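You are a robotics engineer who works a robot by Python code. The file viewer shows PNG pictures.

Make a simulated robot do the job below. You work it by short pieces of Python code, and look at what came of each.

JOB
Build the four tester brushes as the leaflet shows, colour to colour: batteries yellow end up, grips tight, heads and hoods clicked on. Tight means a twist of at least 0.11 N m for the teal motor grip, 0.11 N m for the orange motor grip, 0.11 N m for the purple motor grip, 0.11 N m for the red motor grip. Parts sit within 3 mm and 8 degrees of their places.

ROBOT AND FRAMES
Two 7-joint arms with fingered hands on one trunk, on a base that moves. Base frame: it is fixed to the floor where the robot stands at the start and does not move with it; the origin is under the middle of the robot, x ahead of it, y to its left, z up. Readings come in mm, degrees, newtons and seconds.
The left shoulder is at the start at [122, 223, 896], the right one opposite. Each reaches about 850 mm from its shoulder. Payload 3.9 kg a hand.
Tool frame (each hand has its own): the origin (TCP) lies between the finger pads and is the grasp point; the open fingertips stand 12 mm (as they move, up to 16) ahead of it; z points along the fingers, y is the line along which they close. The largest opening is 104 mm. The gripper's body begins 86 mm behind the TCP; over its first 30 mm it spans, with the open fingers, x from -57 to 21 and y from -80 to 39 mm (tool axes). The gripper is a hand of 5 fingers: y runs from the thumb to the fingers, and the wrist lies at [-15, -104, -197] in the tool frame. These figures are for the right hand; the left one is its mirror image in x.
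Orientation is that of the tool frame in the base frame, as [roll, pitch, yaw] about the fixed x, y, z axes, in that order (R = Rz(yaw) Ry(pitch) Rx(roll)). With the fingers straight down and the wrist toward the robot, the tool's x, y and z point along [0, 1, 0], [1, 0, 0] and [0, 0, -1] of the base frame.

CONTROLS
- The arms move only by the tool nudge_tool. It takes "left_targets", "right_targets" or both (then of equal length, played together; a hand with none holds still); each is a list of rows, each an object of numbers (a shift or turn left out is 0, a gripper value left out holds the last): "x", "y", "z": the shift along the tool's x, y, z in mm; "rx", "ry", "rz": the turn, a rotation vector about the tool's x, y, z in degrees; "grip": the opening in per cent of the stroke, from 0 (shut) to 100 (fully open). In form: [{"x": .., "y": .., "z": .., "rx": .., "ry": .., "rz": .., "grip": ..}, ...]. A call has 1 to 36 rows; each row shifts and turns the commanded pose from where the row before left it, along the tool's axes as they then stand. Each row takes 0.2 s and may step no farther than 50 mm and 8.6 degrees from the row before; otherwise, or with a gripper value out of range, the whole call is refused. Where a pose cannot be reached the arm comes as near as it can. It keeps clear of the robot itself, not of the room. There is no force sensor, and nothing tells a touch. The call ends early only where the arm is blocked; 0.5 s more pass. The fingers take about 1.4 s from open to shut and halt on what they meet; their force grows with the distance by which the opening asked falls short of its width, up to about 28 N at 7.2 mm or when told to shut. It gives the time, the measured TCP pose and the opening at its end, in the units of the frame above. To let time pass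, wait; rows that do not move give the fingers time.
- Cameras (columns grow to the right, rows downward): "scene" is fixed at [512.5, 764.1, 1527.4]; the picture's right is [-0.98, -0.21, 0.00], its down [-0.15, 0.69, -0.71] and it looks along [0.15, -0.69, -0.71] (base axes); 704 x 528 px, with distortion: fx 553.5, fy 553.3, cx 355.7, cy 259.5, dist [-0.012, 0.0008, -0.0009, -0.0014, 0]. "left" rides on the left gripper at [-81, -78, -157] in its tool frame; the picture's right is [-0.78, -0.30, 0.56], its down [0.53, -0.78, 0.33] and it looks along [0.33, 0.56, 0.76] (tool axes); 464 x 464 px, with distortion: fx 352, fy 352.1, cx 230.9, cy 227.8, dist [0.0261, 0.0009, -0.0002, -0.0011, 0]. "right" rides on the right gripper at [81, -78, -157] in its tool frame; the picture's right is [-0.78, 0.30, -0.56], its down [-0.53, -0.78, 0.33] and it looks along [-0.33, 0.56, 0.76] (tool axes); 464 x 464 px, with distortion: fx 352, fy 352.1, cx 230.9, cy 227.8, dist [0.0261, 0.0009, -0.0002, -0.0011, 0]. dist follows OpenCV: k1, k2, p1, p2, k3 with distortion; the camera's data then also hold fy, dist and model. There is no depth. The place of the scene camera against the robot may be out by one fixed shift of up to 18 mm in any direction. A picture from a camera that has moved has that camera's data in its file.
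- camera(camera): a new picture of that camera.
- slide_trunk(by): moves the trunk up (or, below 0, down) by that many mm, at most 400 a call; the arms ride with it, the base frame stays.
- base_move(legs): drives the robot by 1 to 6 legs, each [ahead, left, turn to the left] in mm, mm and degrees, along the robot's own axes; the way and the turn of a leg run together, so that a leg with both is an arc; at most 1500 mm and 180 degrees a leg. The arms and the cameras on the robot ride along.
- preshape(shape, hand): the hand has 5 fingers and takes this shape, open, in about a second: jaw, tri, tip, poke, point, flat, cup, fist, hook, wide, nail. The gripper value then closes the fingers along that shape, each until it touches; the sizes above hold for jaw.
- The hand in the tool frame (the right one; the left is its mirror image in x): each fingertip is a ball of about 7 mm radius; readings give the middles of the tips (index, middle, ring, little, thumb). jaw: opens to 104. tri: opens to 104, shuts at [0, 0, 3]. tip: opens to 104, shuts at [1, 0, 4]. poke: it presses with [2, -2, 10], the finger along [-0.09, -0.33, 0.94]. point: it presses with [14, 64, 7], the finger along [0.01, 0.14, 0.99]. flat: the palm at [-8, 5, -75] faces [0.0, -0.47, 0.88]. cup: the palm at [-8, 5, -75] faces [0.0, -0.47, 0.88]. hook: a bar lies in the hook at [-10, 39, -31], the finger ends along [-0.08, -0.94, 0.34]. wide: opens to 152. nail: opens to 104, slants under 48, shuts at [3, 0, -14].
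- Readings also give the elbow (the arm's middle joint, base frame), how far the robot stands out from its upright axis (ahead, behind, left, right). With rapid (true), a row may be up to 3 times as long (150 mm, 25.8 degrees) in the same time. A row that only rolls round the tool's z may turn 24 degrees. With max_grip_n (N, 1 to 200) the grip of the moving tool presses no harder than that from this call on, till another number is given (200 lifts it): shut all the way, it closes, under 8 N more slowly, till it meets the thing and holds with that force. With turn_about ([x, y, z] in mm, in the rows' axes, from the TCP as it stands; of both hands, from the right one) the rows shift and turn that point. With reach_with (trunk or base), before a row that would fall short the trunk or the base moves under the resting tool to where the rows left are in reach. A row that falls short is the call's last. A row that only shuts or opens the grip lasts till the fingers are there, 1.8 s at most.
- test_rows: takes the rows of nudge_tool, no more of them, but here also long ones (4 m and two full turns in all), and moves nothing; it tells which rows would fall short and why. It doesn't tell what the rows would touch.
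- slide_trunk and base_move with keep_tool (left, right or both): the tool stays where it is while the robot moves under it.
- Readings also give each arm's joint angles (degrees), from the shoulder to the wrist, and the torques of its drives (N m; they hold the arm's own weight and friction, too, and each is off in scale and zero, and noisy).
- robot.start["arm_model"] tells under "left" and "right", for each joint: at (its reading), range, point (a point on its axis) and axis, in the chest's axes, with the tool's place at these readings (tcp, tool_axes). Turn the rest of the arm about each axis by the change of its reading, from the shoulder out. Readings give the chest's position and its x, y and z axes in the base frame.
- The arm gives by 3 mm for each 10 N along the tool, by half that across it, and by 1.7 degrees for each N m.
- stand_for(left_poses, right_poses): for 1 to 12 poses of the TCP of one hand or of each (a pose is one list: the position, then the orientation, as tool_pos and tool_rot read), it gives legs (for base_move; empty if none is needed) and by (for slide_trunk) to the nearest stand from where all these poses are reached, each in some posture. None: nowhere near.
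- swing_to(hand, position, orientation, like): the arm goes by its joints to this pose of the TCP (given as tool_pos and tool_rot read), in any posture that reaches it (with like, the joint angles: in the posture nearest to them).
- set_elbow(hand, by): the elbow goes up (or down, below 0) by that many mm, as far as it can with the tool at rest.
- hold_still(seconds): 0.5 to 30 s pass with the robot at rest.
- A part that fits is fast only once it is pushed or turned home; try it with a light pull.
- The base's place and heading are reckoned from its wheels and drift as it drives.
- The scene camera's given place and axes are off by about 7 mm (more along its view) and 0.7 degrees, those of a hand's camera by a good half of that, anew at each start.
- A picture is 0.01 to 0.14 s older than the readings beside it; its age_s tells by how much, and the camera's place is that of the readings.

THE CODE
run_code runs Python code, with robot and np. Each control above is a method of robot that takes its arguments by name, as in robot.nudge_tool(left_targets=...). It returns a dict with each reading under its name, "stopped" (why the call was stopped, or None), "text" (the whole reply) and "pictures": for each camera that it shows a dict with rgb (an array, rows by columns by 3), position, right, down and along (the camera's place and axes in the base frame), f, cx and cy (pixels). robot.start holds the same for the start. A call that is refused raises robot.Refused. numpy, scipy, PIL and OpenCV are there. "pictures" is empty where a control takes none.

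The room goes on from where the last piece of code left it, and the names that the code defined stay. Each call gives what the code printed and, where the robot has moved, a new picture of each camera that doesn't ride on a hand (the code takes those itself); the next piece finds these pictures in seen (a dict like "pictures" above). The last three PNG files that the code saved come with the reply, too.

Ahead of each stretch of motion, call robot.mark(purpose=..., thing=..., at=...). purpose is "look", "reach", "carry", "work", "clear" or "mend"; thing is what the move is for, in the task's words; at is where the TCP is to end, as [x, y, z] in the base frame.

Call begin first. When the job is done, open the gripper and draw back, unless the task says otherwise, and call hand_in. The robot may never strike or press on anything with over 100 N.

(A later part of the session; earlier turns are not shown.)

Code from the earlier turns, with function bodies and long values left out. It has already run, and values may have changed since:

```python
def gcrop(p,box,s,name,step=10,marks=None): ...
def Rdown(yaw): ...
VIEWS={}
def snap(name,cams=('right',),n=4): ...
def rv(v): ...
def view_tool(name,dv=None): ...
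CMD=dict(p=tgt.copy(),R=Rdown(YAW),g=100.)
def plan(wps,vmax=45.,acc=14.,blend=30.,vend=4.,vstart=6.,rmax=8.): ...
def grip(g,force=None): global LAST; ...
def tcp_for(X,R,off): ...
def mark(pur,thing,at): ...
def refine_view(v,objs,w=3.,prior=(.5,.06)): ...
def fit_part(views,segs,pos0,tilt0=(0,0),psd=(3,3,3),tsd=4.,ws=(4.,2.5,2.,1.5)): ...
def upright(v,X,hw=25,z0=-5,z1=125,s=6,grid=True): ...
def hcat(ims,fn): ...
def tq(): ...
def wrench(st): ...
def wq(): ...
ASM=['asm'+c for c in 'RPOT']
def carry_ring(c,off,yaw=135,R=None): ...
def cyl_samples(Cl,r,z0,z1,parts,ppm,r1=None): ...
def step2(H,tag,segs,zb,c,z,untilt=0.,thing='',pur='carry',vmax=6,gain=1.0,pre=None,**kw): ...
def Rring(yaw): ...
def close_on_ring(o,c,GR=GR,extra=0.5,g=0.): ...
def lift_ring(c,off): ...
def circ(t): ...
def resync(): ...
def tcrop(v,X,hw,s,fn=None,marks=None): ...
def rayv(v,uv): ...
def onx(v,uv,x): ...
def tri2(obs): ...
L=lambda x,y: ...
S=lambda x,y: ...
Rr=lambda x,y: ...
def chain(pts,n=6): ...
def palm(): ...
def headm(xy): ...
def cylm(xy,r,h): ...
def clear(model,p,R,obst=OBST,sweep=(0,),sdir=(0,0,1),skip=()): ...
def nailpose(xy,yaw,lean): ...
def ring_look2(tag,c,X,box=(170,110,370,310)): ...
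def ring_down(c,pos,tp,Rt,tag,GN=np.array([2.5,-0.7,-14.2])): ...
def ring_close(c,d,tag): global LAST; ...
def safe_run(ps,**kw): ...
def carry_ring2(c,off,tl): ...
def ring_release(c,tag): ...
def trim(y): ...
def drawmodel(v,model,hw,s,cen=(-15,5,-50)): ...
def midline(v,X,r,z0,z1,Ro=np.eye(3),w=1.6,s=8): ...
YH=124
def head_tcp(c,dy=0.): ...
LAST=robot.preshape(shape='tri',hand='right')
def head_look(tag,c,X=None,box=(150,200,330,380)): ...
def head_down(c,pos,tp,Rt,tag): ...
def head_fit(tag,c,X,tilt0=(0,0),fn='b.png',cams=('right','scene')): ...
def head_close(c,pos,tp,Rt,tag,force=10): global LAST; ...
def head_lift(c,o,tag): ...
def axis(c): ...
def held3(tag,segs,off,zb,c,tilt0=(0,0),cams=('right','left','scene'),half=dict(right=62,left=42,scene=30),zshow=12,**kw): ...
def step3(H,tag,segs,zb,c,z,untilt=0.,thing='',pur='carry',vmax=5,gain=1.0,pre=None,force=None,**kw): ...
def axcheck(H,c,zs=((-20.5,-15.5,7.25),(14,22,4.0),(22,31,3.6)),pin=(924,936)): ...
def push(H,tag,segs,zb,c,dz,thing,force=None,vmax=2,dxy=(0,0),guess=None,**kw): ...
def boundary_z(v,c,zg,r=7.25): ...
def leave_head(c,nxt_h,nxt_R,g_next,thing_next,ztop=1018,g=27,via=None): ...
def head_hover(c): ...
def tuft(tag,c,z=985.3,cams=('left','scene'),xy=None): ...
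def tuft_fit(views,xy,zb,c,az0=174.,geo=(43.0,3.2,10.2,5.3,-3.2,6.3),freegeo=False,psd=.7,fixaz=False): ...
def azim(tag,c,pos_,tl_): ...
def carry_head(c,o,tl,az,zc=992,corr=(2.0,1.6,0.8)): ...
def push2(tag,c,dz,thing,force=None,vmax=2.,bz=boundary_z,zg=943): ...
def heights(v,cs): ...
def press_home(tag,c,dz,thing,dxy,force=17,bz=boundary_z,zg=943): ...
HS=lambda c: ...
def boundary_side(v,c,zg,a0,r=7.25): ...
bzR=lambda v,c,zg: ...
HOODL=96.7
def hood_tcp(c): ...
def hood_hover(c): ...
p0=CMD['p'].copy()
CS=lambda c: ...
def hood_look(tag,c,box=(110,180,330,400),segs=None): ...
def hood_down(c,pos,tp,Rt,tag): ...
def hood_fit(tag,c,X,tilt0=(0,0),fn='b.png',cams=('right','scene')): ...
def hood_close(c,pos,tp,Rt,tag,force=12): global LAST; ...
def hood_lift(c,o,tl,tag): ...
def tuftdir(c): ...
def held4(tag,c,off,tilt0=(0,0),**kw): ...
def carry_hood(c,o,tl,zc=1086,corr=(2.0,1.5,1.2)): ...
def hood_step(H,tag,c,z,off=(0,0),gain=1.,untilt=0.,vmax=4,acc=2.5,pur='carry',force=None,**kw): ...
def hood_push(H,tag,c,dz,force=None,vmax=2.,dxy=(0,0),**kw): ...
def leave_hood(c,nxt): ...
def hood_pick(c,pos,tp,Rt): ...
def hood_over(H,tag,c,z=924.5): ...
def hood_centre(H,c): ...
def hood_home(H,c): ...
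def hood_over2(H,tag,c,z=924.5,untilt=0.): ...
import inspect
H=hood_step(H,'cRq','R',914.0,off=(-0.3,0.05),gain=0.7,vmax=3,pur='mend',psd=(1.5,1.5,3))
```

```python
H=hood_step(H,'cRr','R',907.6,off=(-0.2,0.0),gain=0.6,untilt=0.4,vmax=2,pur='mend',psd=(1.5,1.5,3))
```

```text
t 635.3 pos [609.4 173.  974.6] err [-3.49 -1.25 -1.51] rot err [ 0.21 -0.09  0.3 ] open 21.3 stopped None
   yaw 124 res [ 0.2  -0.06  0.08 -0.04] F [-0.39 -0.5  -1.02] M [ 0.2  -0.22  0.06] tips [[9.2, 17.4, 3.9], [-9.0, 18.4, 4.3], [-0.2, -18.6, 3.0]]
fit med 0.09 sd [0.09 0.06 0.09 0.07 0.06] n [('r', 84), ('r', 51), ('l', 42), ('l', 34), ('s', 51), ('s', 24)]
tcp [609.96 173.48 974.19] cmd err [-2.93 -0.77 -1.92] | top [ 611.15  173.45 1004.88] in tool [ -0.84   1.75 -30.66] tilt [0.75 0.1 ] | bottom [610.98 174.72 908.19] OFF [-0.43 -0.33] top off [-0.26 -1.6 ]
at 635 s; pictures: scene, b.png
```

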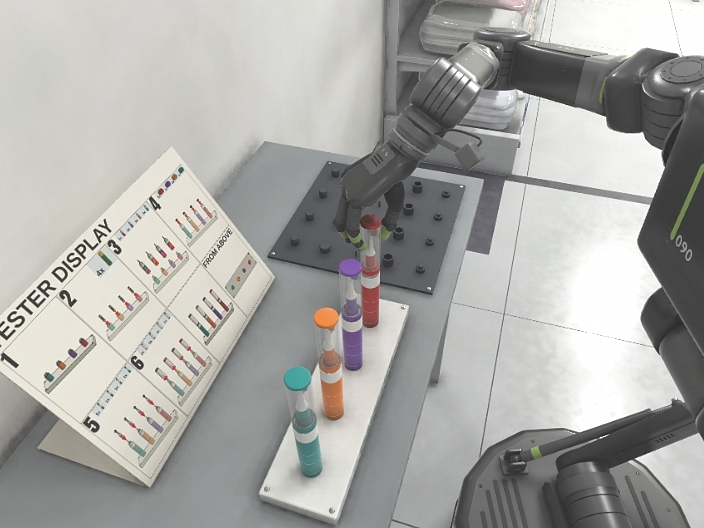

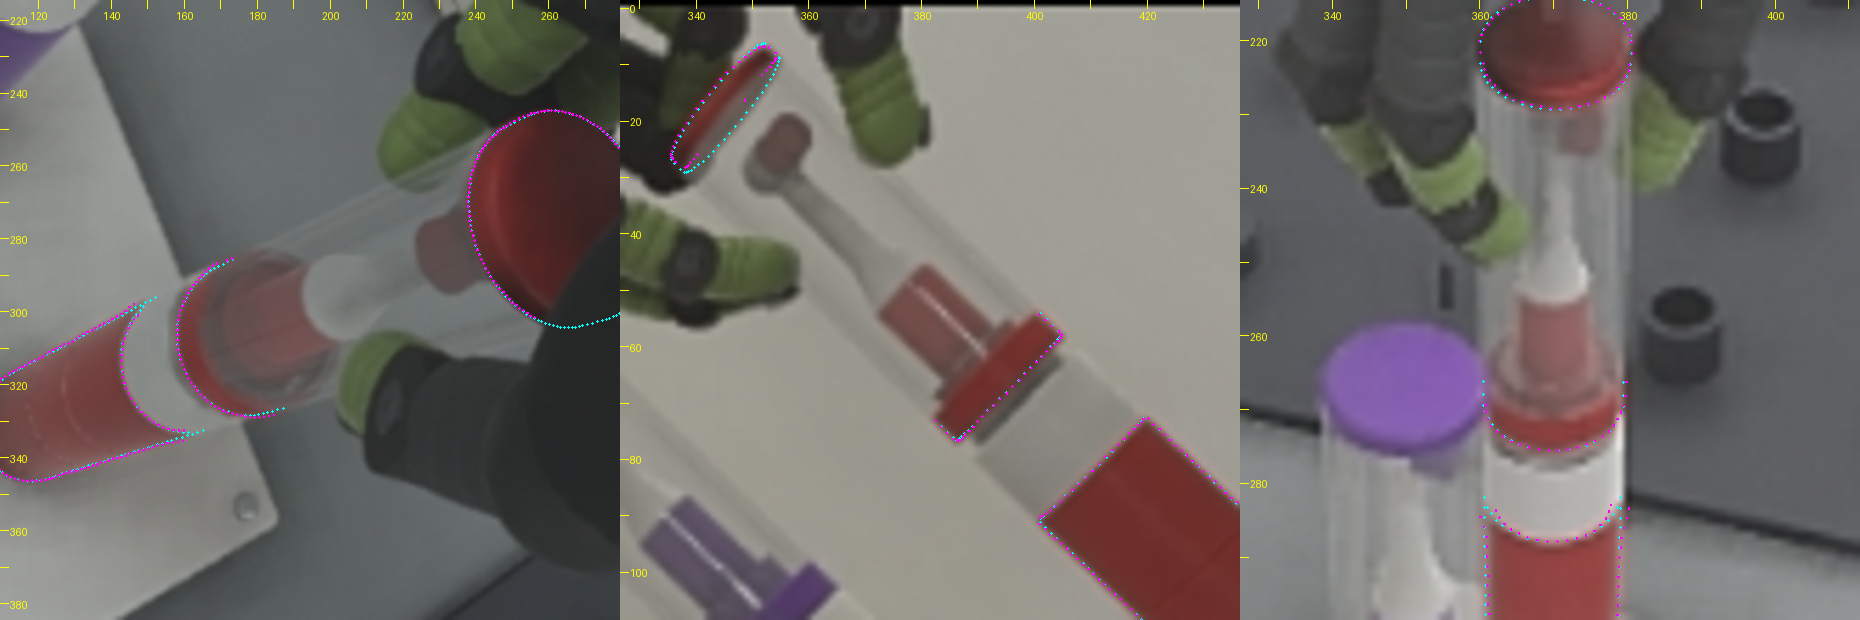

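```python
dxy=(axis('R')-(H['pos'][:2]*.7+H['bot'][:2]*.3))*.5
print(dxy)
H=hood_push(H,'cRs','R',H['bot'][2]-892.5,force=20,dxy=dxy,psd=(1.5,1.5,5))
hcat([upright('%s_left'%t,np.r_[axis('R'),903],20,-26,22,12) for t in ('cRr','cRo','cRs')],'a.png')
```

```text
[0.16 0.61]
t 637.4 pos [609.7 174.2 967.7] err [-3.35 -0.66  7.28] rot err [ 0.38 -0.7   0.21] open 21.4 stopped None
   yaw 124 res [-1.14  1.05 -1.06 -0.17] F [  2.44   3.12 -18.44] M [-0.17  0.13  0.06] tips [[9.5, 17.5, 2.9], [-9.4, 16.3, 2.6], [0.2, -18.1, 2.6]]
fit med 0.08 sd [0.09 0.06 0.09 0.07 0.06] n [('r', 83), ('r', 53), ('l', 40), ('l', 34), ('s', 51), ('s', 25)]
tcp [609.96 175.08 967.56] cmd err [-3.08  0.22  7.14] | top [ 611.09  175.31 1000.63] in tool [ -0.68   2.24 -33.01] tilt [-0.09  0.04] | bottom [611.01 175.16 903.93] OFF [-0.4  0.1] top off [-0.33  0.25]
at 637 s; pictures: scene, b.png, a.png
```

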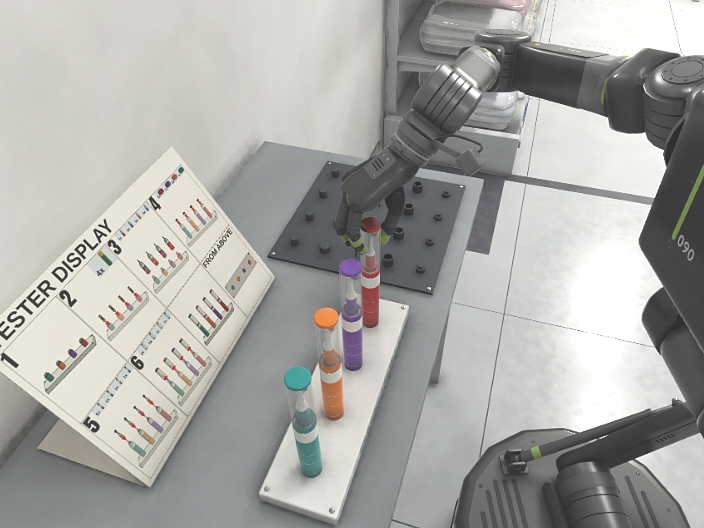

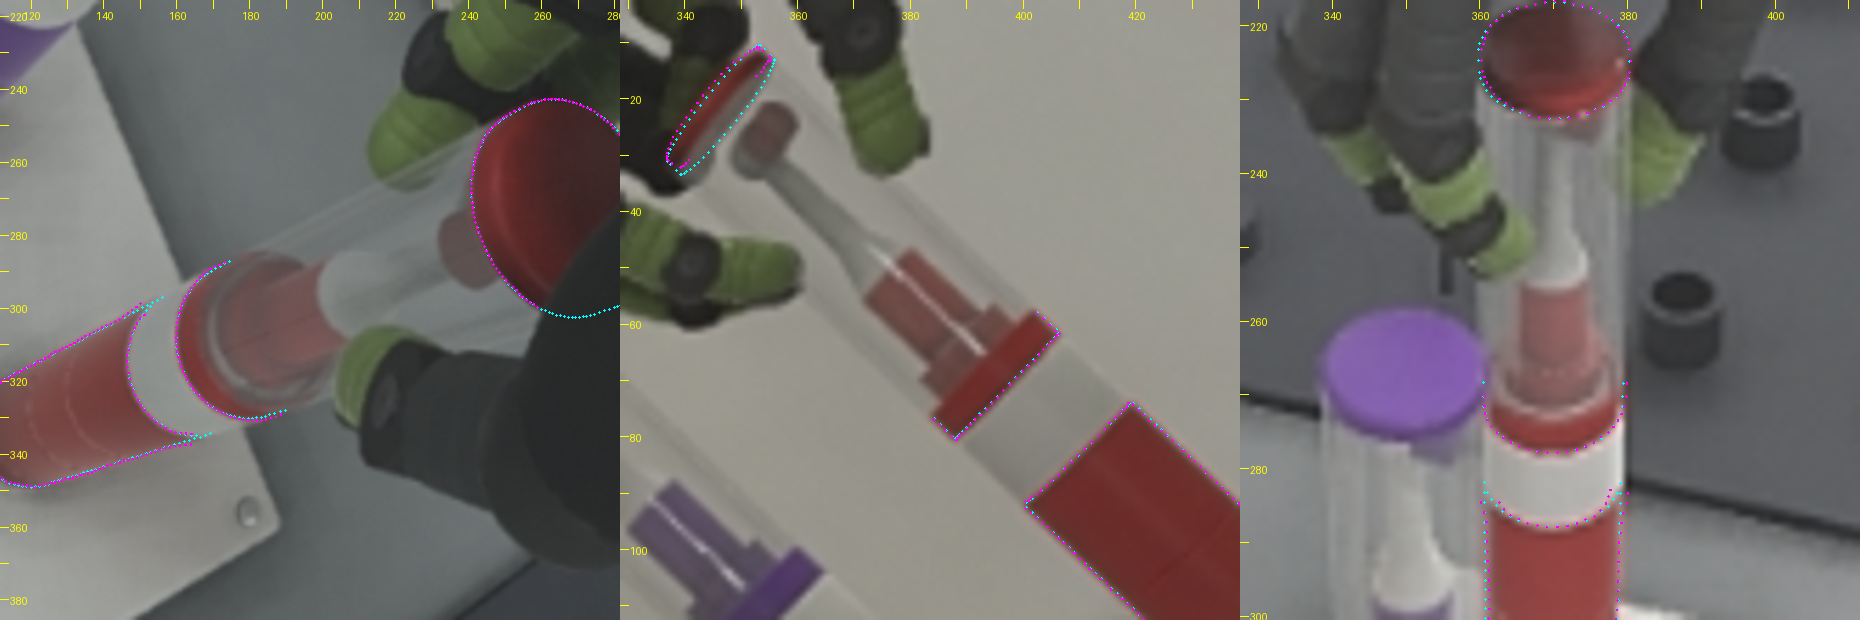

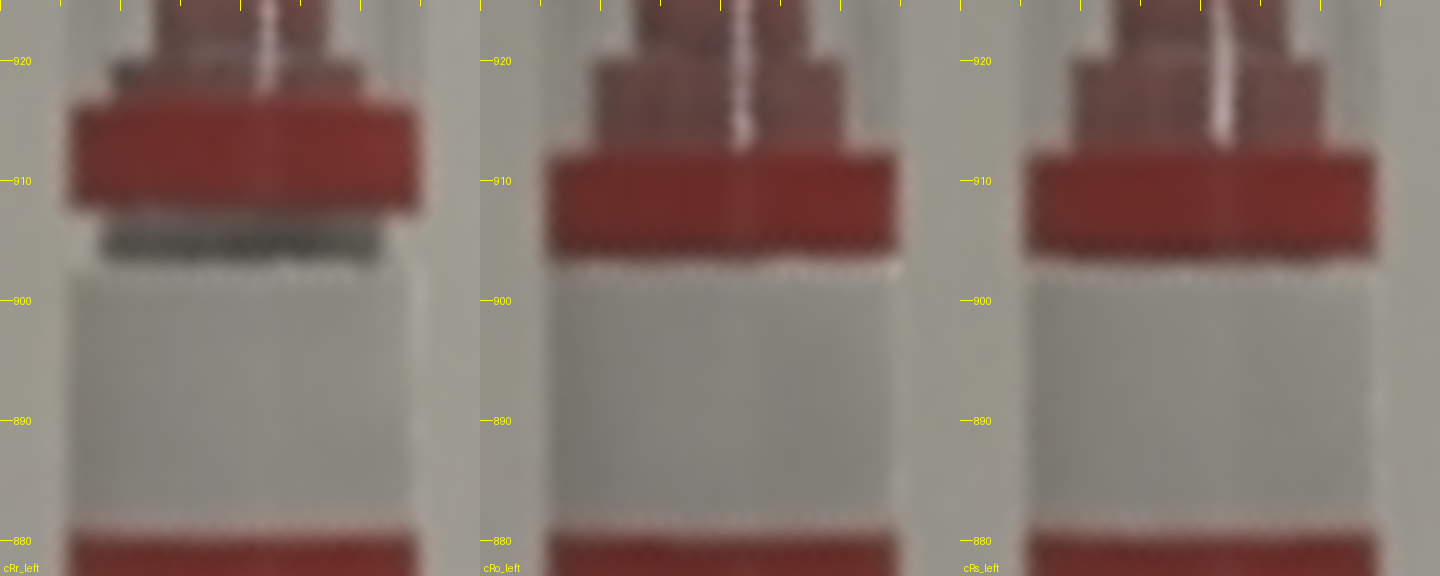

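```python
H=hood_push(H,'cRt','R',-12.2,force=12,vmax=3,psd=(1.5,1.5,5))
print(wrench(LAST)[1])
```

```text
t 638.7 pos [610.6 174.6 970.4] err [-2.45 -0.26 -2.22] rot err [0.24 0.05 0.4 ] open 20.9 stopped None
   yaw 124 res [ 0.19 -0.18  0.22  0.01] F [-0.26 -0.6   0.81] M [ 0.22 -0.19  0.04] tips [[9.1, 17.9, 3.6], [-8.8, 17.4, 3.4], [-0.3, -18.7, 2.7]]
fit med 0.09 sd [0.09 0.07 0.09 0.07 0.06] n [('r', 88), ('r', 49), ('l', 44), ('l', 34), ('s', 51), ('s', 25)]
tcp [610.09 174.78 969.83] cmd err [-2.96 -0.08 -2.79] | top [ 611.16  175.02 1000.68] in tool [ -0.51   1.77 -30.81] tilt [0.02 0.08] | bottom [611.02 175.06 903.98] OFF [-0.39  0.01] top off [-0.25 -0.03]
[-0.26 -0.6   0.81  0.22 -0.19  0.04]
at 639 s; pictures: scene, b.png
```

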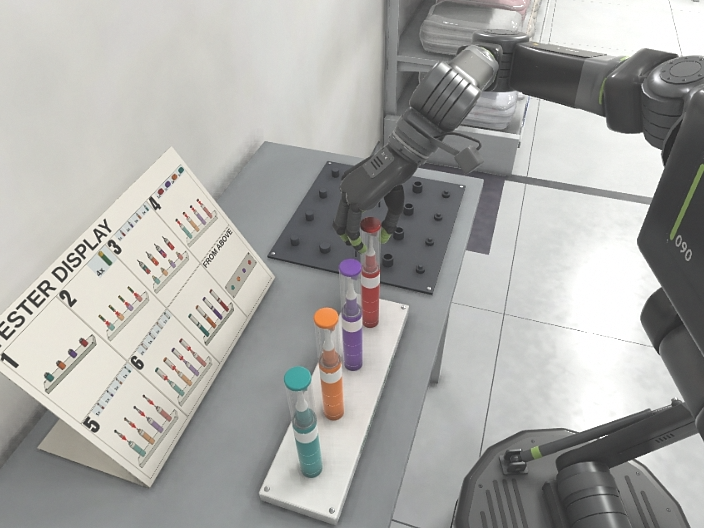

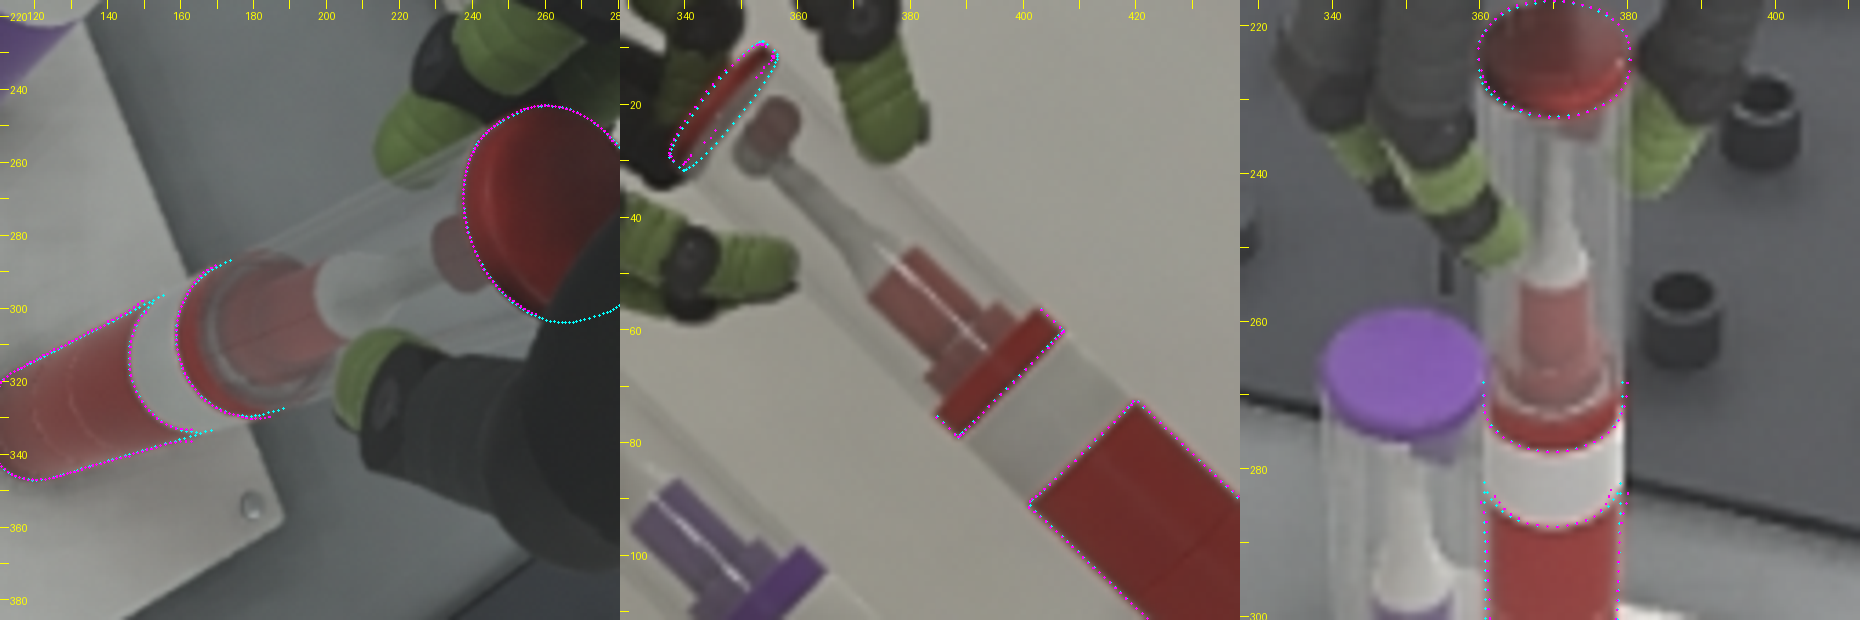

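```python
H=hood_push(H,'cRu','R',-2.4,force=12,vmax=2,psd=(1.5,1.5,4))
print(wrench(LAST)[1])
```

```text
t 639.6 pos [610.8 174.5 970.9] err [-2.25 -0.36 -4.12] rot err [0.1  0.08 0.4 ] open 21.0 stopped None
   yaw 124 res [ 0.06 -0.5   0.53  0.09] F [0.77 1.49 5.8 ] M [-0.22  0.03 -0.12] tips [[8.7, 17.1, 4.0], [-8.8, 17.4, 3.4], [-0.3, -18.7, 2.7]]
fit med 0.09 sd [0.09 0.06 0.09 0.07 0.06] n [('r', 85), ('r', 51), ('l', 41), ('l', 34), ('s', 51), ('s', 25)]
tcp [610.32 174.62 970.19] cmd err [-2.73 -0.23 -4.83] | top [ 611.18  175.12 1000.68] in tool [ -0.21   1.68 -30.45] tilt [-0.03  0.08] | bottom [611.04 175.06 903.98] OFF [-0.37  0.01] top off [-0.24  0.07]
[ 0.77  1.49  5.8  -0.22  0.03 -0.12]
at 640 s; pictures: scene, b.png
```

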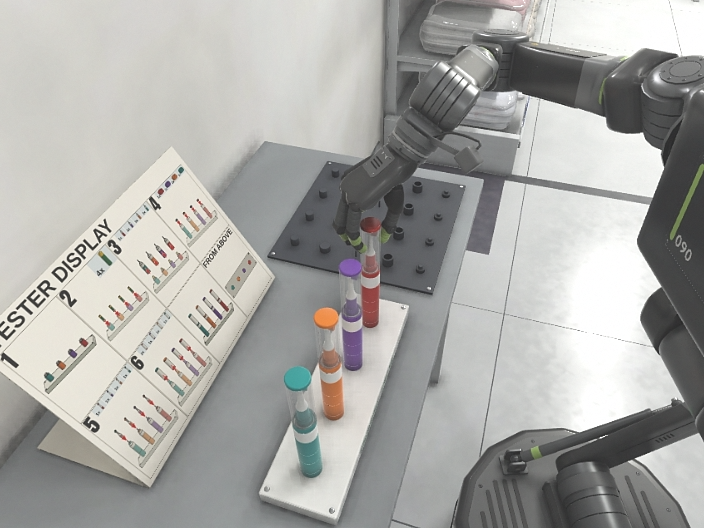

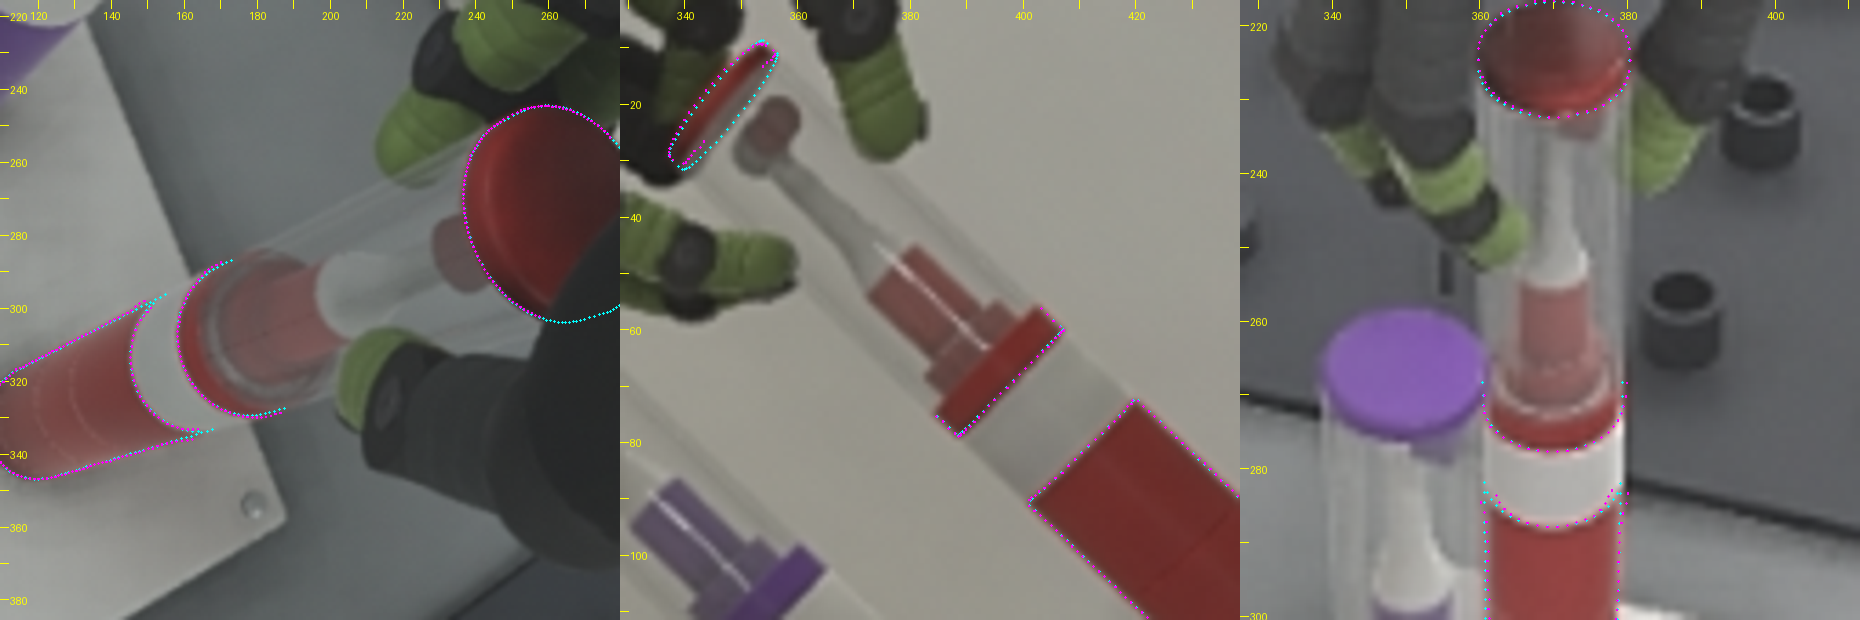

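```python
p0=CMD['p'].copy(); end=np.array([625.,10,1040]); mark('clear','red hood',end)
grip(40)
safe_run(plan([([p0[0],p0[1],1038],None,40),([618,100,1040],None,60),(end,None,100)],blend=[9,30],vmax=35,acc=8,vstart=5,vend=3))
snap('fin',('left','scene','right'),n=8)
refine_view('fin_left',ASM); refine_view('fin_scene',ASM)
for c in 'TOPR':
    pos,tl,M=fit_part(['fin_left','fin_scene'],CS(c),np.r_[axis(c),1000.7],(0,0),psd=(1.5,1.5,4),tsd=2)
    print(c,'top',pos,'off',pos[:2]-axis(c),'tilt',tl, 'boundary',boundary_z('fin_left',c,902,14.5))
hcat([upright('fin_left',np.r_[axis(c),903],22,-150,110,3.5) for c in 'TOPR'],'a.png')
```

```text
t 641.3 pos [610.9 174.6 973.7] err [-2.15 -0.26 -1.32] rot err [ 0.16 -0.    0.4 ] open 40.5 stopped None
 tips [[9.1, 28.1, 4.3], [-9.0, 28.0, 3.8], [-25.0, -8.0, -56.8], [-36.1, -9.1, -62.3], [-0.2, -28.8, 3.4]]
t 644.2 pos [ 623.    10.2 1037.8] err [-2.   0.2 -2.2] rot err [0.24 0.05 0.3 ] open 103.6 stopped None
fit med 0.08 sd [0.14 0.15 0.08 0.12 0.14] n [('l', 37), ('l', 37), ('s', 65), ('s', 26)]
T top [ 641.04  442.73 1001.59] off [ 0.13 -0.65] tilt [0.45 0.18] boundary 903.0703090231655
fit med 0.08 sd [0.14 0.16 0.09 0.14 0.14] n [('l', 56), ('l', 39), ('s', 59), ('s', 29)]
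O top [ 631.3   353.71 1001.57] off [ 0.17 -0.17] tilt [0.43 0.28] boundary 903.1903830857178
fit med 0.08 sd [0.16 0.2  0.09 0.17 0.15] n [('l', 42), ('l', 35), ('s', 55), ('s', 24)]
P top [ 621.12  263.87 1000.71] off [-0.12 -0.59] tilt [0.48 0.21] boundary 903.0551964374413
fit med 0.08 sd [0.17 0.23 0.1  0.2  0.15] n [('l', 51), ('l', 34), ('s', 51), ('s', 25)]
R top [ 611.41  174.59 1000.65] off [ 0.   -0.46] tilt [0.5 0.3] boundary 903.2892827047257
at 644 s; pictures: scene, a.png
```

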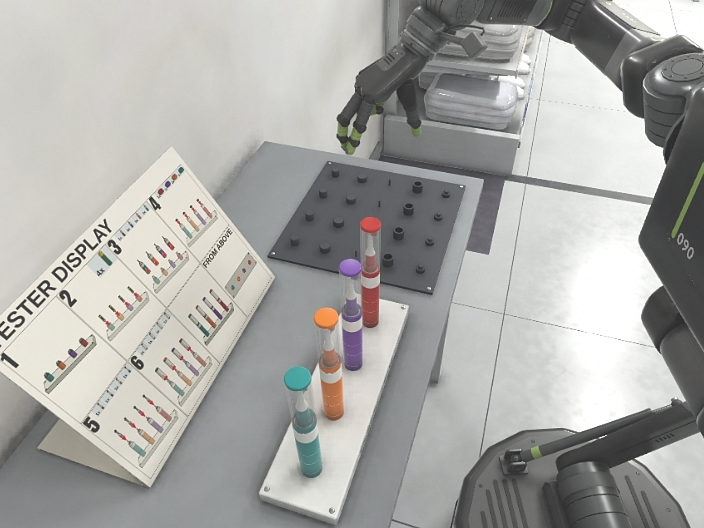

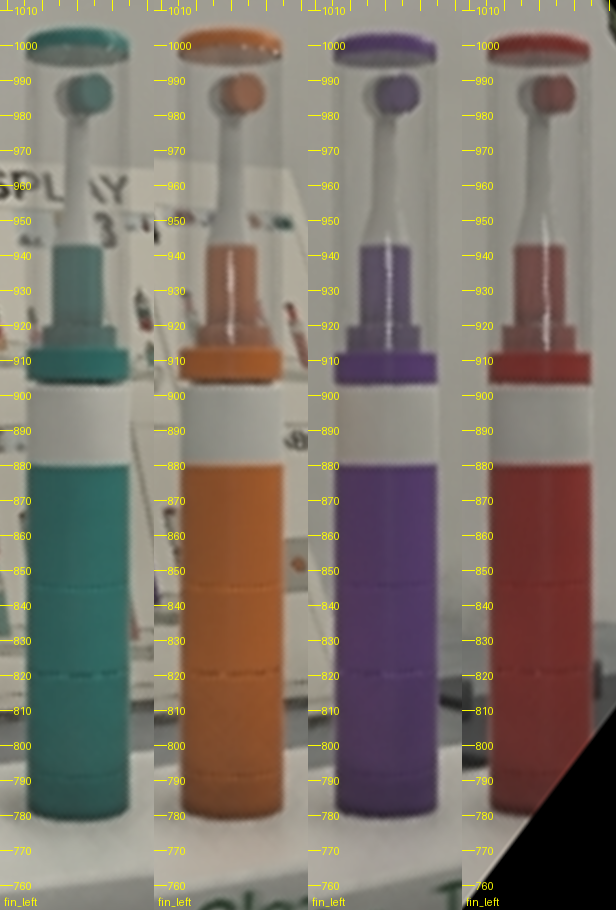

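```python
ks=[k for k in VIEWS if k.endswith('_left')]
print(ks[-70:])
```

```text
['hTj_left', 'hTk_left', 'hTl_left', 'hTm_left', 'hTn_left', 'hTo_left', 'hTp_left', 'hOa_left', 'hOh_left', 'hOi_left', 'hOj_left', 'hOk_left', 'hOl_left', 'hOn_left', 'hOo_left', 'hOp_left', 'hPa_left', 'hPh_left', 'hPj_left', 'hPk_left', 'hPl_left', 'hPn_left', 'hPp_left', 'hRa_left', 'hRh_left', 'hRj_left', 'hRk_left', 'hRl_left', 'hRn_left', 'hRp_left', 'tw0_left', 'tw1_left', 'cTh_left', 'cTi_left', 'cTj_left', 'cTk_left', 'cTl_left', 'cTm_left', 'cTn_left', 'cTo_left', 'cTp_left', 'cTq_left', 'cOh_left', 'cOi_left', 'cOk_left', 'cOk2_left', 'cOl_left', 'cOl2_left', 'cOm_left', 'cOo_left', 'cOp_left', 'cPh_left', 'cPi_left', 'cPl_left', 'cPm_left', 'cPo_left', 'cPp_left', 'cRh_left', 'cRi_left', 'cRl_left', 'cRl2_left', 'cRm_left', 'cRo_left', 'cRp_left', 'cRq_left', 'cRr_left', 'cRs_left', 'cRt_left', 'cRu_left', 'fin_left']
at 644 s; pictures: none, as the robot has not moved
```

```python
from PIL import Image
def row(c,tags): 
    ims=[]
    for t in tags:
        v=t+'_left'
        ims.append(upright(v,np.r_[axis(c),903],18,-10,20,7))
    return ims
hcat(row('T',['cTn','cTo','cTp','cTq','cOh','cOm','fin']),'a.png')
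hcat(row('O',['cOm','cOo','cOp','cPh','cPm','cRh','fin']),'b.png')
hcat(row('P',['cPm','cPo','cPp','cRh','cRm','fin'])+row('R',['fin']),'c.png')
```

```text
at 644 s; pictures: a.png, b.png, c.png
```

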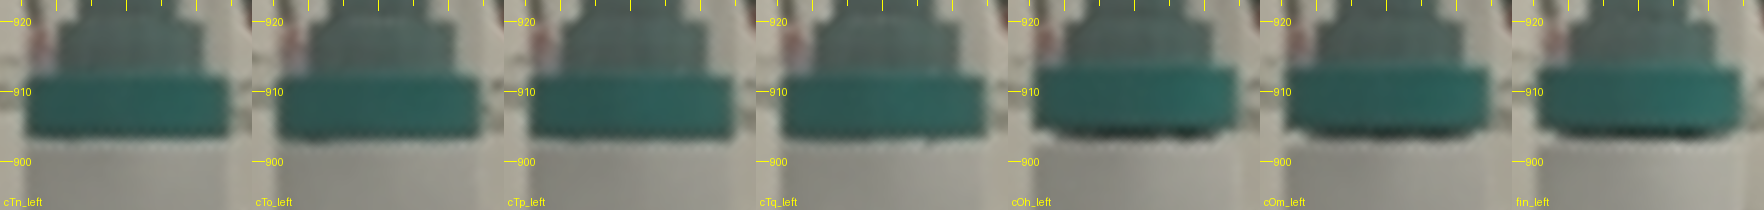

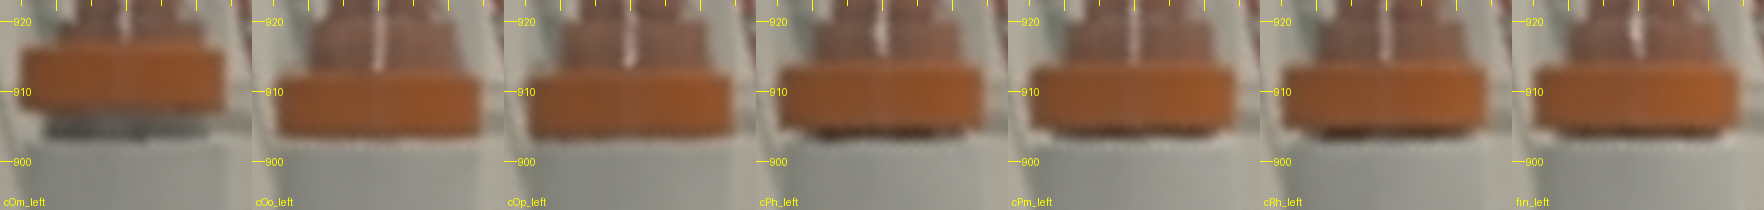

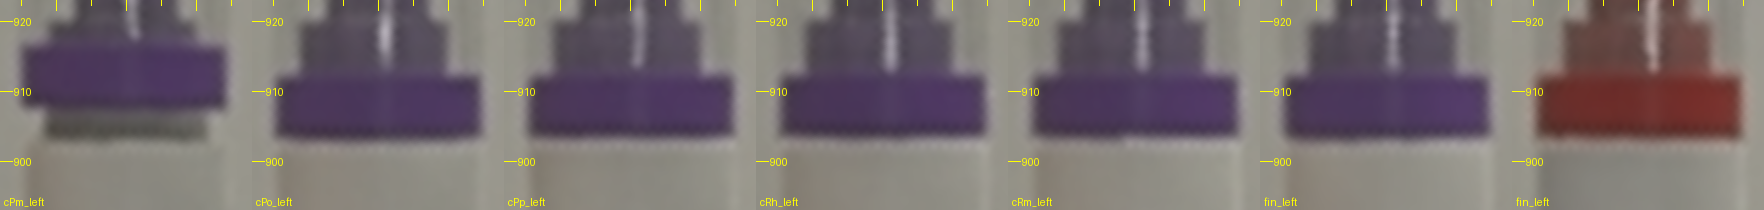

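```python
seq={'T':['hTl','hTm','hTn','hTo','hTp','hOa','hOh','hOp','hRp','tw0','tw1','cTh','cTq','cOh','fin'],
     'O':['hOl','hOn','hOo','hOp','hPa','hPh','hPp','hRp','tw0','cTh','cOh','cOp','cPh','fin'],
     'P':['hPl','hPn','hPp','hRa','hRh','hRp','tw0','cTh','cOh','cPh','cPp','fin'],
     'R':['hRl','hRn','hRp','tw0','tw1','cTh','cOh','cPh','cRh','cRu','fin']}
for c,tags in seq.items():
    print(c)
    for t in tags:
        v=t+'_left'
        try:
            zg=942.5
            a=boundary_z(v,c,zg); b=boundary_z(v,c,881,14.5)
            print('  %-5s head %.2f grip %.2f diff %.2f'%(t,a,b,a-b))
        except Exception as e: print(t,e)
```

```text
T
  hTl   head 947.36 grip 880.63 diff 66.73
  hTm   head 947.11 grip 880.67 diff 66.44
  hTn   head 942.58 grip 880.72 diff 61.86
  hTo   head 942.55 grip 880.62 diff 61.93
  hTp   head 942.56 grip 880.66 diff 61.90
  hOa   head 942.43 grip 880.70 diff 61.73
  hOh   head 942.59 grip 880.64 diff 61.95
  hOp   head 942.61 grip 880.56 diff 62.05
  hRp   head 942.38 grip 880.54 diff 61.84
  tw0   head 942.43 grip 880.62 diff 61.81
  tw1   head 942.41 grip 880.62 diff 61.80
  cTh   head 942.35 grip 880.69 diff 61.66
  cTq   head 942.56 grip 880.66 diff 61.90
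  cOh   head 942.66 grip 880.63 diff 62.03
  fin   head 942.51 grip 880.64 diff 61.87
O
  hOl   head 945.73 grip 880.58 diff 65.15
  hOn   head 943.20 grip 880.46 diff 62.74
  hOo   head 942.54 grip 880.53 diff 62.02
  hOp   head 942.68 grip 880.64 diff 62.04
  hPa   head 942.59 grip 880.66 diff 61.93
  hPh   head 942.63 grip 880.67 diff 61.96
  hPp   head 942.66 grip 880.76 diff 61.91
  hRp   head 942.41 grip 880.50 diff 61.91
  tw0   head 942.49 grip 880.72 diff 61.77
  cTh   head 942.44 grip 880.69 diff 61.75
  cOh   head 942.60 grip 880.75 diff 61.85
  cOp   head 942.64 grip 880.79 diff 61.85
  cPh   head 942.62 grip 880.67 diff 61.95
  fin   head 942.65 grip 880.65 diff 62.00
P
  hPl   head 947.28 grip 880.84 diff 66.44
  hPn   head 942.70 grip 880.86 diff 61.85
  hPp   head 942.88 grip 880.82 diff 62.05
  hRa   head 942.69 grip 880.77 diff 61.92
  hRh   head 942.55 grip 880.73 diff 61.82
  hRp   head 942.54 grip 880.73 diff 61.80
  tw0   head 942.63 grip 880.84 diff 61.79
  cTh   head 942.62 grip 880.85 diff 61.77
  cOh   head 942.69 grip 880.90 diff 61.79
  cPh   head 942.61 grip 880.82 diff 61.80
  cPp   head 942.70 grip 880.74 diff 61.96
  fin   head 942.71 grip 880.70 diff 62.01
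R
  hRl   head 942.72 grip 880.70 diff 62.02
  hRn   head 941.64 grip 880.67 diff 60.97
  hRp   head 943.27 grip 881.01 diff 62.25
  tw0   head 942.72 grip 880.76 diff 61.96
  tw1   head 942.69 grip 880.85 diff 61.84
  cTh   head 942.66 grip 880.68 diff 61.97
  cOh   head 942.64 grip 880.64 diff 61.99
  cPh   head 942.57 grip 880.79 diff 61.78
  cRh   head 942.79 grip 880.95 diff 61.84
  cRu   head 942.85 grip 880.95 diff 61.89
  fin   head 942.48 grip 880.65 diff 61.84
at 644 s; pictures: none, as the robot has not moved
```

```python
import linecache
ks=[k for k in linecache.cache if not k.startswith('/') ]
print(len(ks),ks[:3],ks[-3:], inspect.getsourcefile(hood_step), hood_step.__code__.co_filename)
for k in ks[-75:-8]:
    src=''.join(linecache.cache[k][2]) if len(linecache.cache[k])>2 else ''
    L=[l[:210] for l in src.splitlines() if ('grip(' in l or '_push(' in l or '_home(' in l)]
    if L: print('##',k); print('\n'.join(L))
```

```text
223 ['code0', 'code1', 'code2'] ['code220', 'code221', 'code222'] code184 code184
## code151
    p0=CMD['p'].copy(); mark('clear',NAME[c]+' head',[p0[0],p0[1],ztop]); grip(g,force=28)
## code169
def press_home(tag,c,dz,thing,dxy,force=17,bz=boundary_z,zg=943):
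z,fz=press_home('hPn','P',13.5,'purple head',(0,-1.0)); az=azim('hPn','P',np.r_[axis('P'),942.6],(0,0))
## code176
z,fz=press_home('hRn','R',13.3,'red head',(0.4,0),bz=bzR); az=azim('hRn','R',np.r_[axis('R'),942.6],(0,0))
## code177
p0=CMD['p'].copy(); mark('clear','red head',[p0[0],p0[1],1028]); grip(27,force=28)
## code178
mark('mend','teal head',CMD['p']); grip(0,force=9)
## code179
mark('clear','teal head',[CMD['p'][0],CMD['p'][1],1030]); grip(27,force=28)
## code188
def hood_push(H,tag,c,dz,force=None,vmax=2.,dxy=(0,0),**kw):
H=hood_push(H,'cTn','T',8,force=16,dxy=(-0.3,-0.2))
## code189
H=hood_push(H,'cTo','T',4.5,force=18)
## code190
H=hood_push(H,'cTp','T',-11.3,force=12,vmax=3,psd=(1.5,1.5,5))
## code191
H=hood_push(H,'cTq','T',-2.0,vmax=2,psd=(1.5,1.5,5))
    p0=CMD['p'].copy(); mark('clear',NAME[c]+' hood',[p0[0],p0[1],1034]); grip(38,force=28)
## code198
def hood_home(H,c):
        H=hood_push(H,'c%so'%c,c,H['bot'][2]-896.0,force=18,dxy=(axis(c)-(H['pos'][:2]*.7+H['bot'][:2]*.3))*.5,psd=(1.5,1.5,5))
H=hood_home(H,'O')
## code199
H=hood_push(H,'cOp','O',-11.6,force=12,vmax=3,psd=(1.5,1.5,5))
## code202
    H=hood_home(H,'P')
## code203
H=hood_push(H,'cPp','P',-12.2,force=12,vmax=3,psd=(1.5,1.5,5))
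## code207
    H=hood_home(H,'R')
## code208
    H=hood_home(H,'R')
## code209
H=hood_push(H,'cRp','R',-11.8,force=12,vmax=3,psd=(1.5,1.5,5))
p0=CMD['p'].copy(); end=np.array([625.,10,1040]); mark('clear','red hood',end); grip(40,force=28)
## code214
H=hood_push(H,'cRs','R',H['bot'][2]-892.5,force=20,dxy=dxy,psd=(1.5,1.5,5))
at 644 s; pictures: none, as the robot has not moved
```

```python
rows=[]
for c,tags in (('T',['hTo','hTp','hOa','hOh']),('O',['hOo','hOp','hPa','hPh']),('P',['hPn','hPp','hRa','hRh']),('R',['hRn','hRp','tw0','cTh'])):
    rows+= [upright(t+'_left',np.r_[axis(c),970],14,-35,28,8) for t in tags]
hcat(rows[:8],'a.png'); hcat(rows[8:],'b.png')
for c,tags in (('T',['cTo','cTp','cTq','cOh','cOm','fin']),('O',['cOo','cOp','cPh','cPm','fin']),('P',['cPo','cPp','cRh','cRm','cRs','fin']),('R',['cRs','cRt','cRu','fin'])):
    for t in tags:
        vs=[t+'_left',t+'_scene']
        import io,contextlib
        with contextlib.redirect_stdout(io.StringIO()):
            for v in vs: refine_view(v,ASM)
            pos,tl,M=fit_part(vs,CS(c),np.r_[axis(c),1000.9],(0,0),psd=(1.5,1.5,4),tsd=2)
        bot=pos+rv([*tl,0])@np.array([0,0,-HOODL])
        print(c,t,'top off',pos[:2]-axis(c),'z %.2f'%pos[2],'bottom off',bot[:2]-axis(c))
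```

```text
T cTo top off [-0.4  -0.48] z 1000.57 bottom off [-0.38  0.22]
T cTp top off [-0.16 -0.58] z 1000.56 bottom off [-0.28  0.1 ]
T cTq top off [-0.2 -0.5] z 1000.64 bottom off [-0.4   0.06]
T cOh top off [ 0.05 -0.55] z 1001.70 bottom off [-0.32  0.21]
T cOm top off [ 0.1  -0.62] z 1001.60 bottom off [-0.25  0.16]
T fin top off [ 0.13 -0.65] z 1001.59 bottom off [-0.18  0.12]
O cOo top off [-0.13  0.14] z 1000.50 bottom off [-0.38  0.32]
O cOp top off [0.03 0.09] z 1000.66 bottom off [-0.38  0.39]
O cPh top off [ 0.15 -0.06] z 1001.66 bottom off [-0.34  0.55]
O cPm top off [ 0.1  -0.07] z 1001.59 bottom off [-0.3   0.55]
O fin top off [ 0.17 -0.17] z 1001.56 bottom off [-0.29  0.56]
P cPo top off [-0.7   0.28] z 1000.81 bottom off [-0.51  0.4 ]
P cPp top off [-0.93 -0.35] z 1000.97 bottom off [-0.64  0.46]
P cRh top off [-0.11 -0.32] z 1000.92 bottom off [-0.64  0.18]
P cRm top off [-0.14 -0.32] z 1000.92 bottom off [-0.57  0.31]
P cRs top off [-0.09 -0.31] z 1000.91 bottom off [-0.52  0.37]
P fin top off [-0.12 -0.59] z 1000.71 bottom off [-0.47  0.22]
R cRs top off [-0.4   0.26] z 1000.74 bottom off [-0.56  0.43]
R cRt top off [-0.29 -0.2 ] z 1000.74 bottom off [-0.54  0.34]
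R cRu top off [-0.18 -0.14] z 1000.79 bottom off [-0.55  0.39]
R fin top off [ 0.   -0.47] z 1000.65 bottom off [-0.5   0.38]
at 644 s; pictures: a.png, b.png
```

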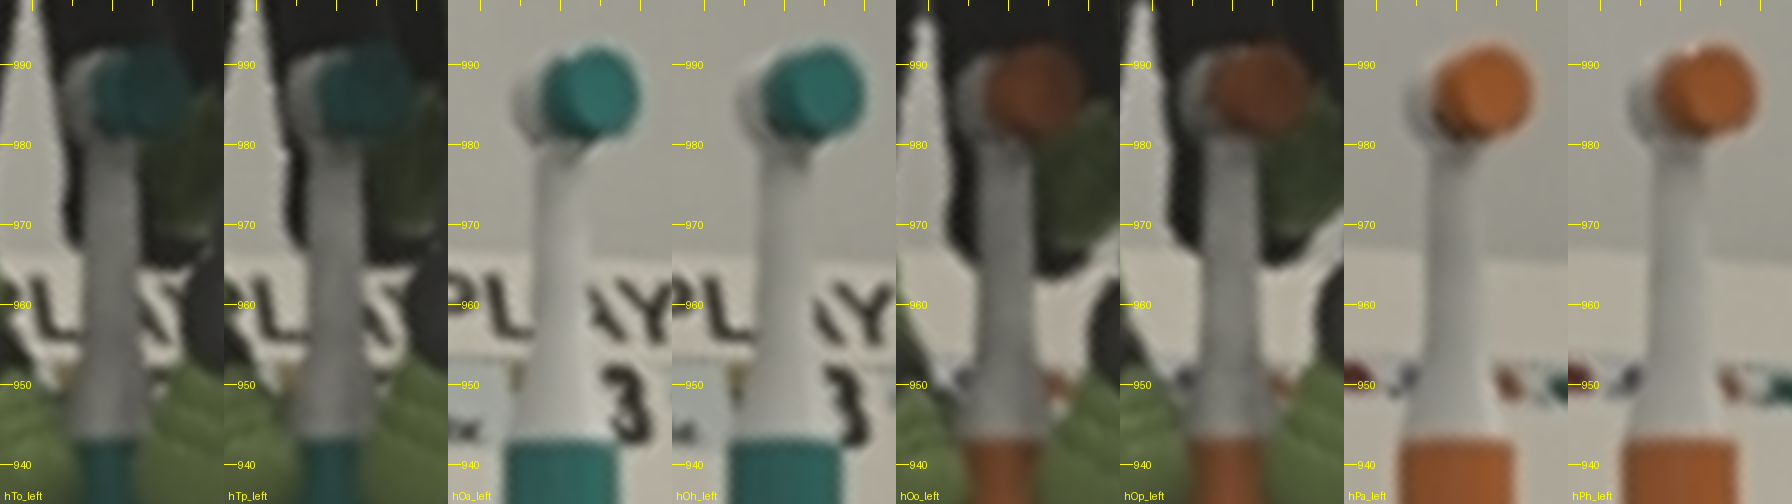

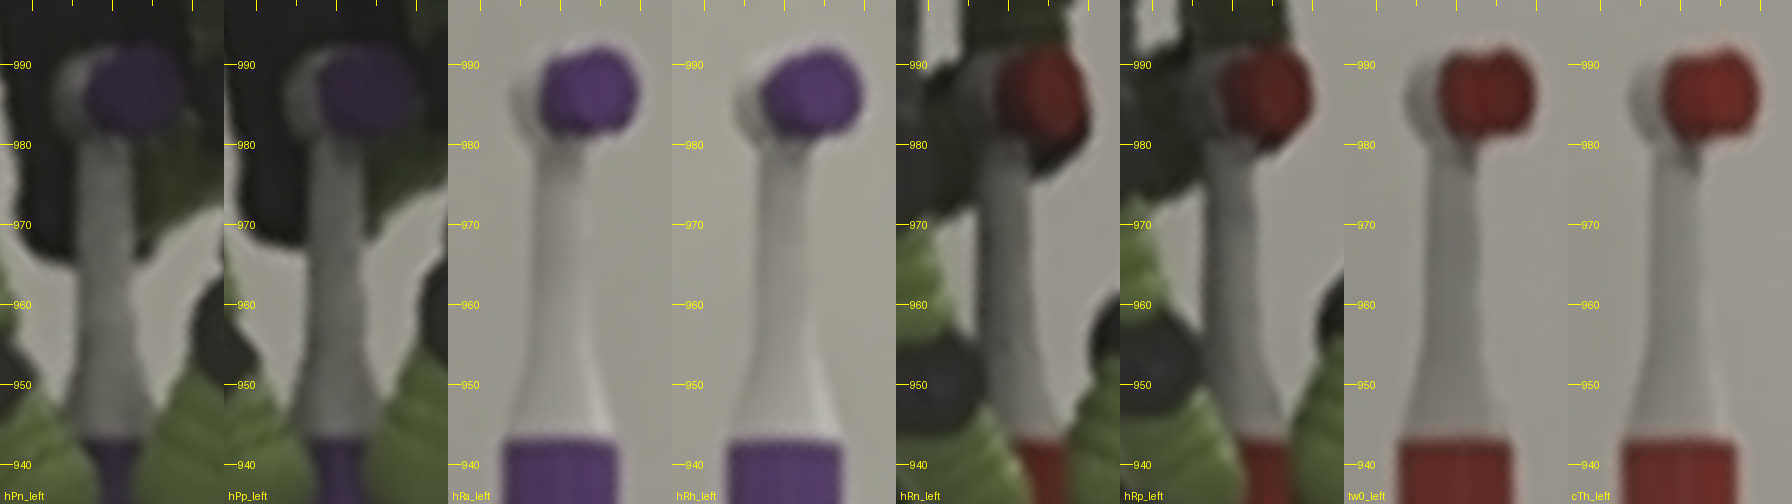

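```python
for t,c in (('cTq','T'),('cOp','O'),('cPp','P'),('cRt','R')):
    tp,Rt=view_tool(t+'_right'); print(t,tp,'yaw',np.degrees(np.arctan2(Rt[1,0],Rt[0,0])),'z',Rt[:,2],'top in tool',Rt.T@(np.r_[axis(c)+[-.2,-.2],1000.7]-tp))
print(YH,Rdown(124),CMD['R'])
```

```text
cTq [640.99 443.22 973.12] yaw 124.01552744082848 z [-0.   -0.02 -1.  ] top in tool [ -0.22  -0.59 -27.57]
cOp [631.72 354.58 973.92] yaw 124.3241668405071 z [ 0.01 -0.01 -1.  ] top in tool [ -0.8   -1.09 -26.77]
cPp [620.27 264.18 971.86] yaw 123.99927046579319 z [ 0.02  0.01 -1.  ] top in tool [ -0.35   1.22 -28.82]
cRt [610.09 174.78 969.83] yaw 124.31433745925892 z [ 0.02  0.01 -1.  ] top in tool [ -0.68   1.72 -30.83]
124 [[-0.56  0.83  0.  ]
 [ 0.83  0.56  0.  ]
 [ 0.    0.   -1.  ]] [[-0.56  0.83  0.02]
 [ 0.83  0.56  0.01]
 [-0.01  0.02 -1.  ]]
at 644 s; pictures: none, as the robot has not moved
```

```python
RH=Rdown(124); GO=np.array([-0.4,0.9,-28.5])
def hood_grip_tcp(c): return tcp_for(np.r_[axis(c)+[-.2,-.2],1001.2],RH,GO)
def over_hood(tag,c,ztop=1001.5):
    snap(tag,('right','left','scene')); wq()
    with contextlib.redirect_stdout(io.StringIO()):
        refine_view(tag+'_right',['asm'+c]); refine_view(tag+'_left',ASM)
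    tp,Rt=view_tool(tag+'_right'); X=np.r_[axis(c)+[-.2,-.2],ztop]
    print('tcp',tp,'cmd err',tp-CMD['p'],'cap in tool',Rt.T@(X-tp),'tilt',Rt[:,2])
    hcat([tcrop(tag+'_right',X,70,4.2),tcrop(tag+'_left',X,55,5.3),tcrop(tag+'_scene',X,40,7.3)],'a.png')
    return tp,Rt
g=hood_grip_tcp('T'); h=np.r_[g[:2]+[2.3,0.8],1021]; print(g,h)
mark('mend','teal hood',h)
ps=plan([([h[0]-4,h[1]-50,1040],RH,44),([h[0],h[1],1036],None,44),(h,None,44)],blend=[20,9],vmax=46,acc=9,vstart=5,vend=3)
print(np.round([a[0] for a in ps]).astype(int).tolist())
safe_run(ps)
tp,Rt=over_hood('mTa','T')
```

```text
[639.74 443.   972.7 ] [ 642.04  443.8  1021.  ]
[[625, 19, 1040], [626, 38, 1040], [627, 65, 1040], [628, 102, 1040], [630, 146, 1040], [631, 192, 1040], [633, 238, 1040], [634, 284, 1040], [636, 329, 1040], [637, 372, 1040], [639, 407, 1039], [641, 432, 1037], [642, 444, 1028], [642, 444, 1021]]
t 648.0 pos [ 638.2  442.9 1021.4] err [-3.84 -0.9   0.4 ] rot err [0.05 0.28 0.4 ] open 45.8 stopped None
   yaw 124 res [ 0.08  0.03 -0.05  0.02] F [-0.28 -0.91 -0.16] M [ 0.15 -0.02  0.03] tips [[9.2, 31.0, 4.0], [-9.1, 30.9, 4.5], [0.0, -31.1, 3.3]]
tcp [ 638.55  443.19 1021.03] cmd err [-3.49 -0.62  0.03] cap in tool [-1.3   1.84 19.52] tilt [-0.  0. -1.]
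at 648 s; pictures: scene, a.png
```

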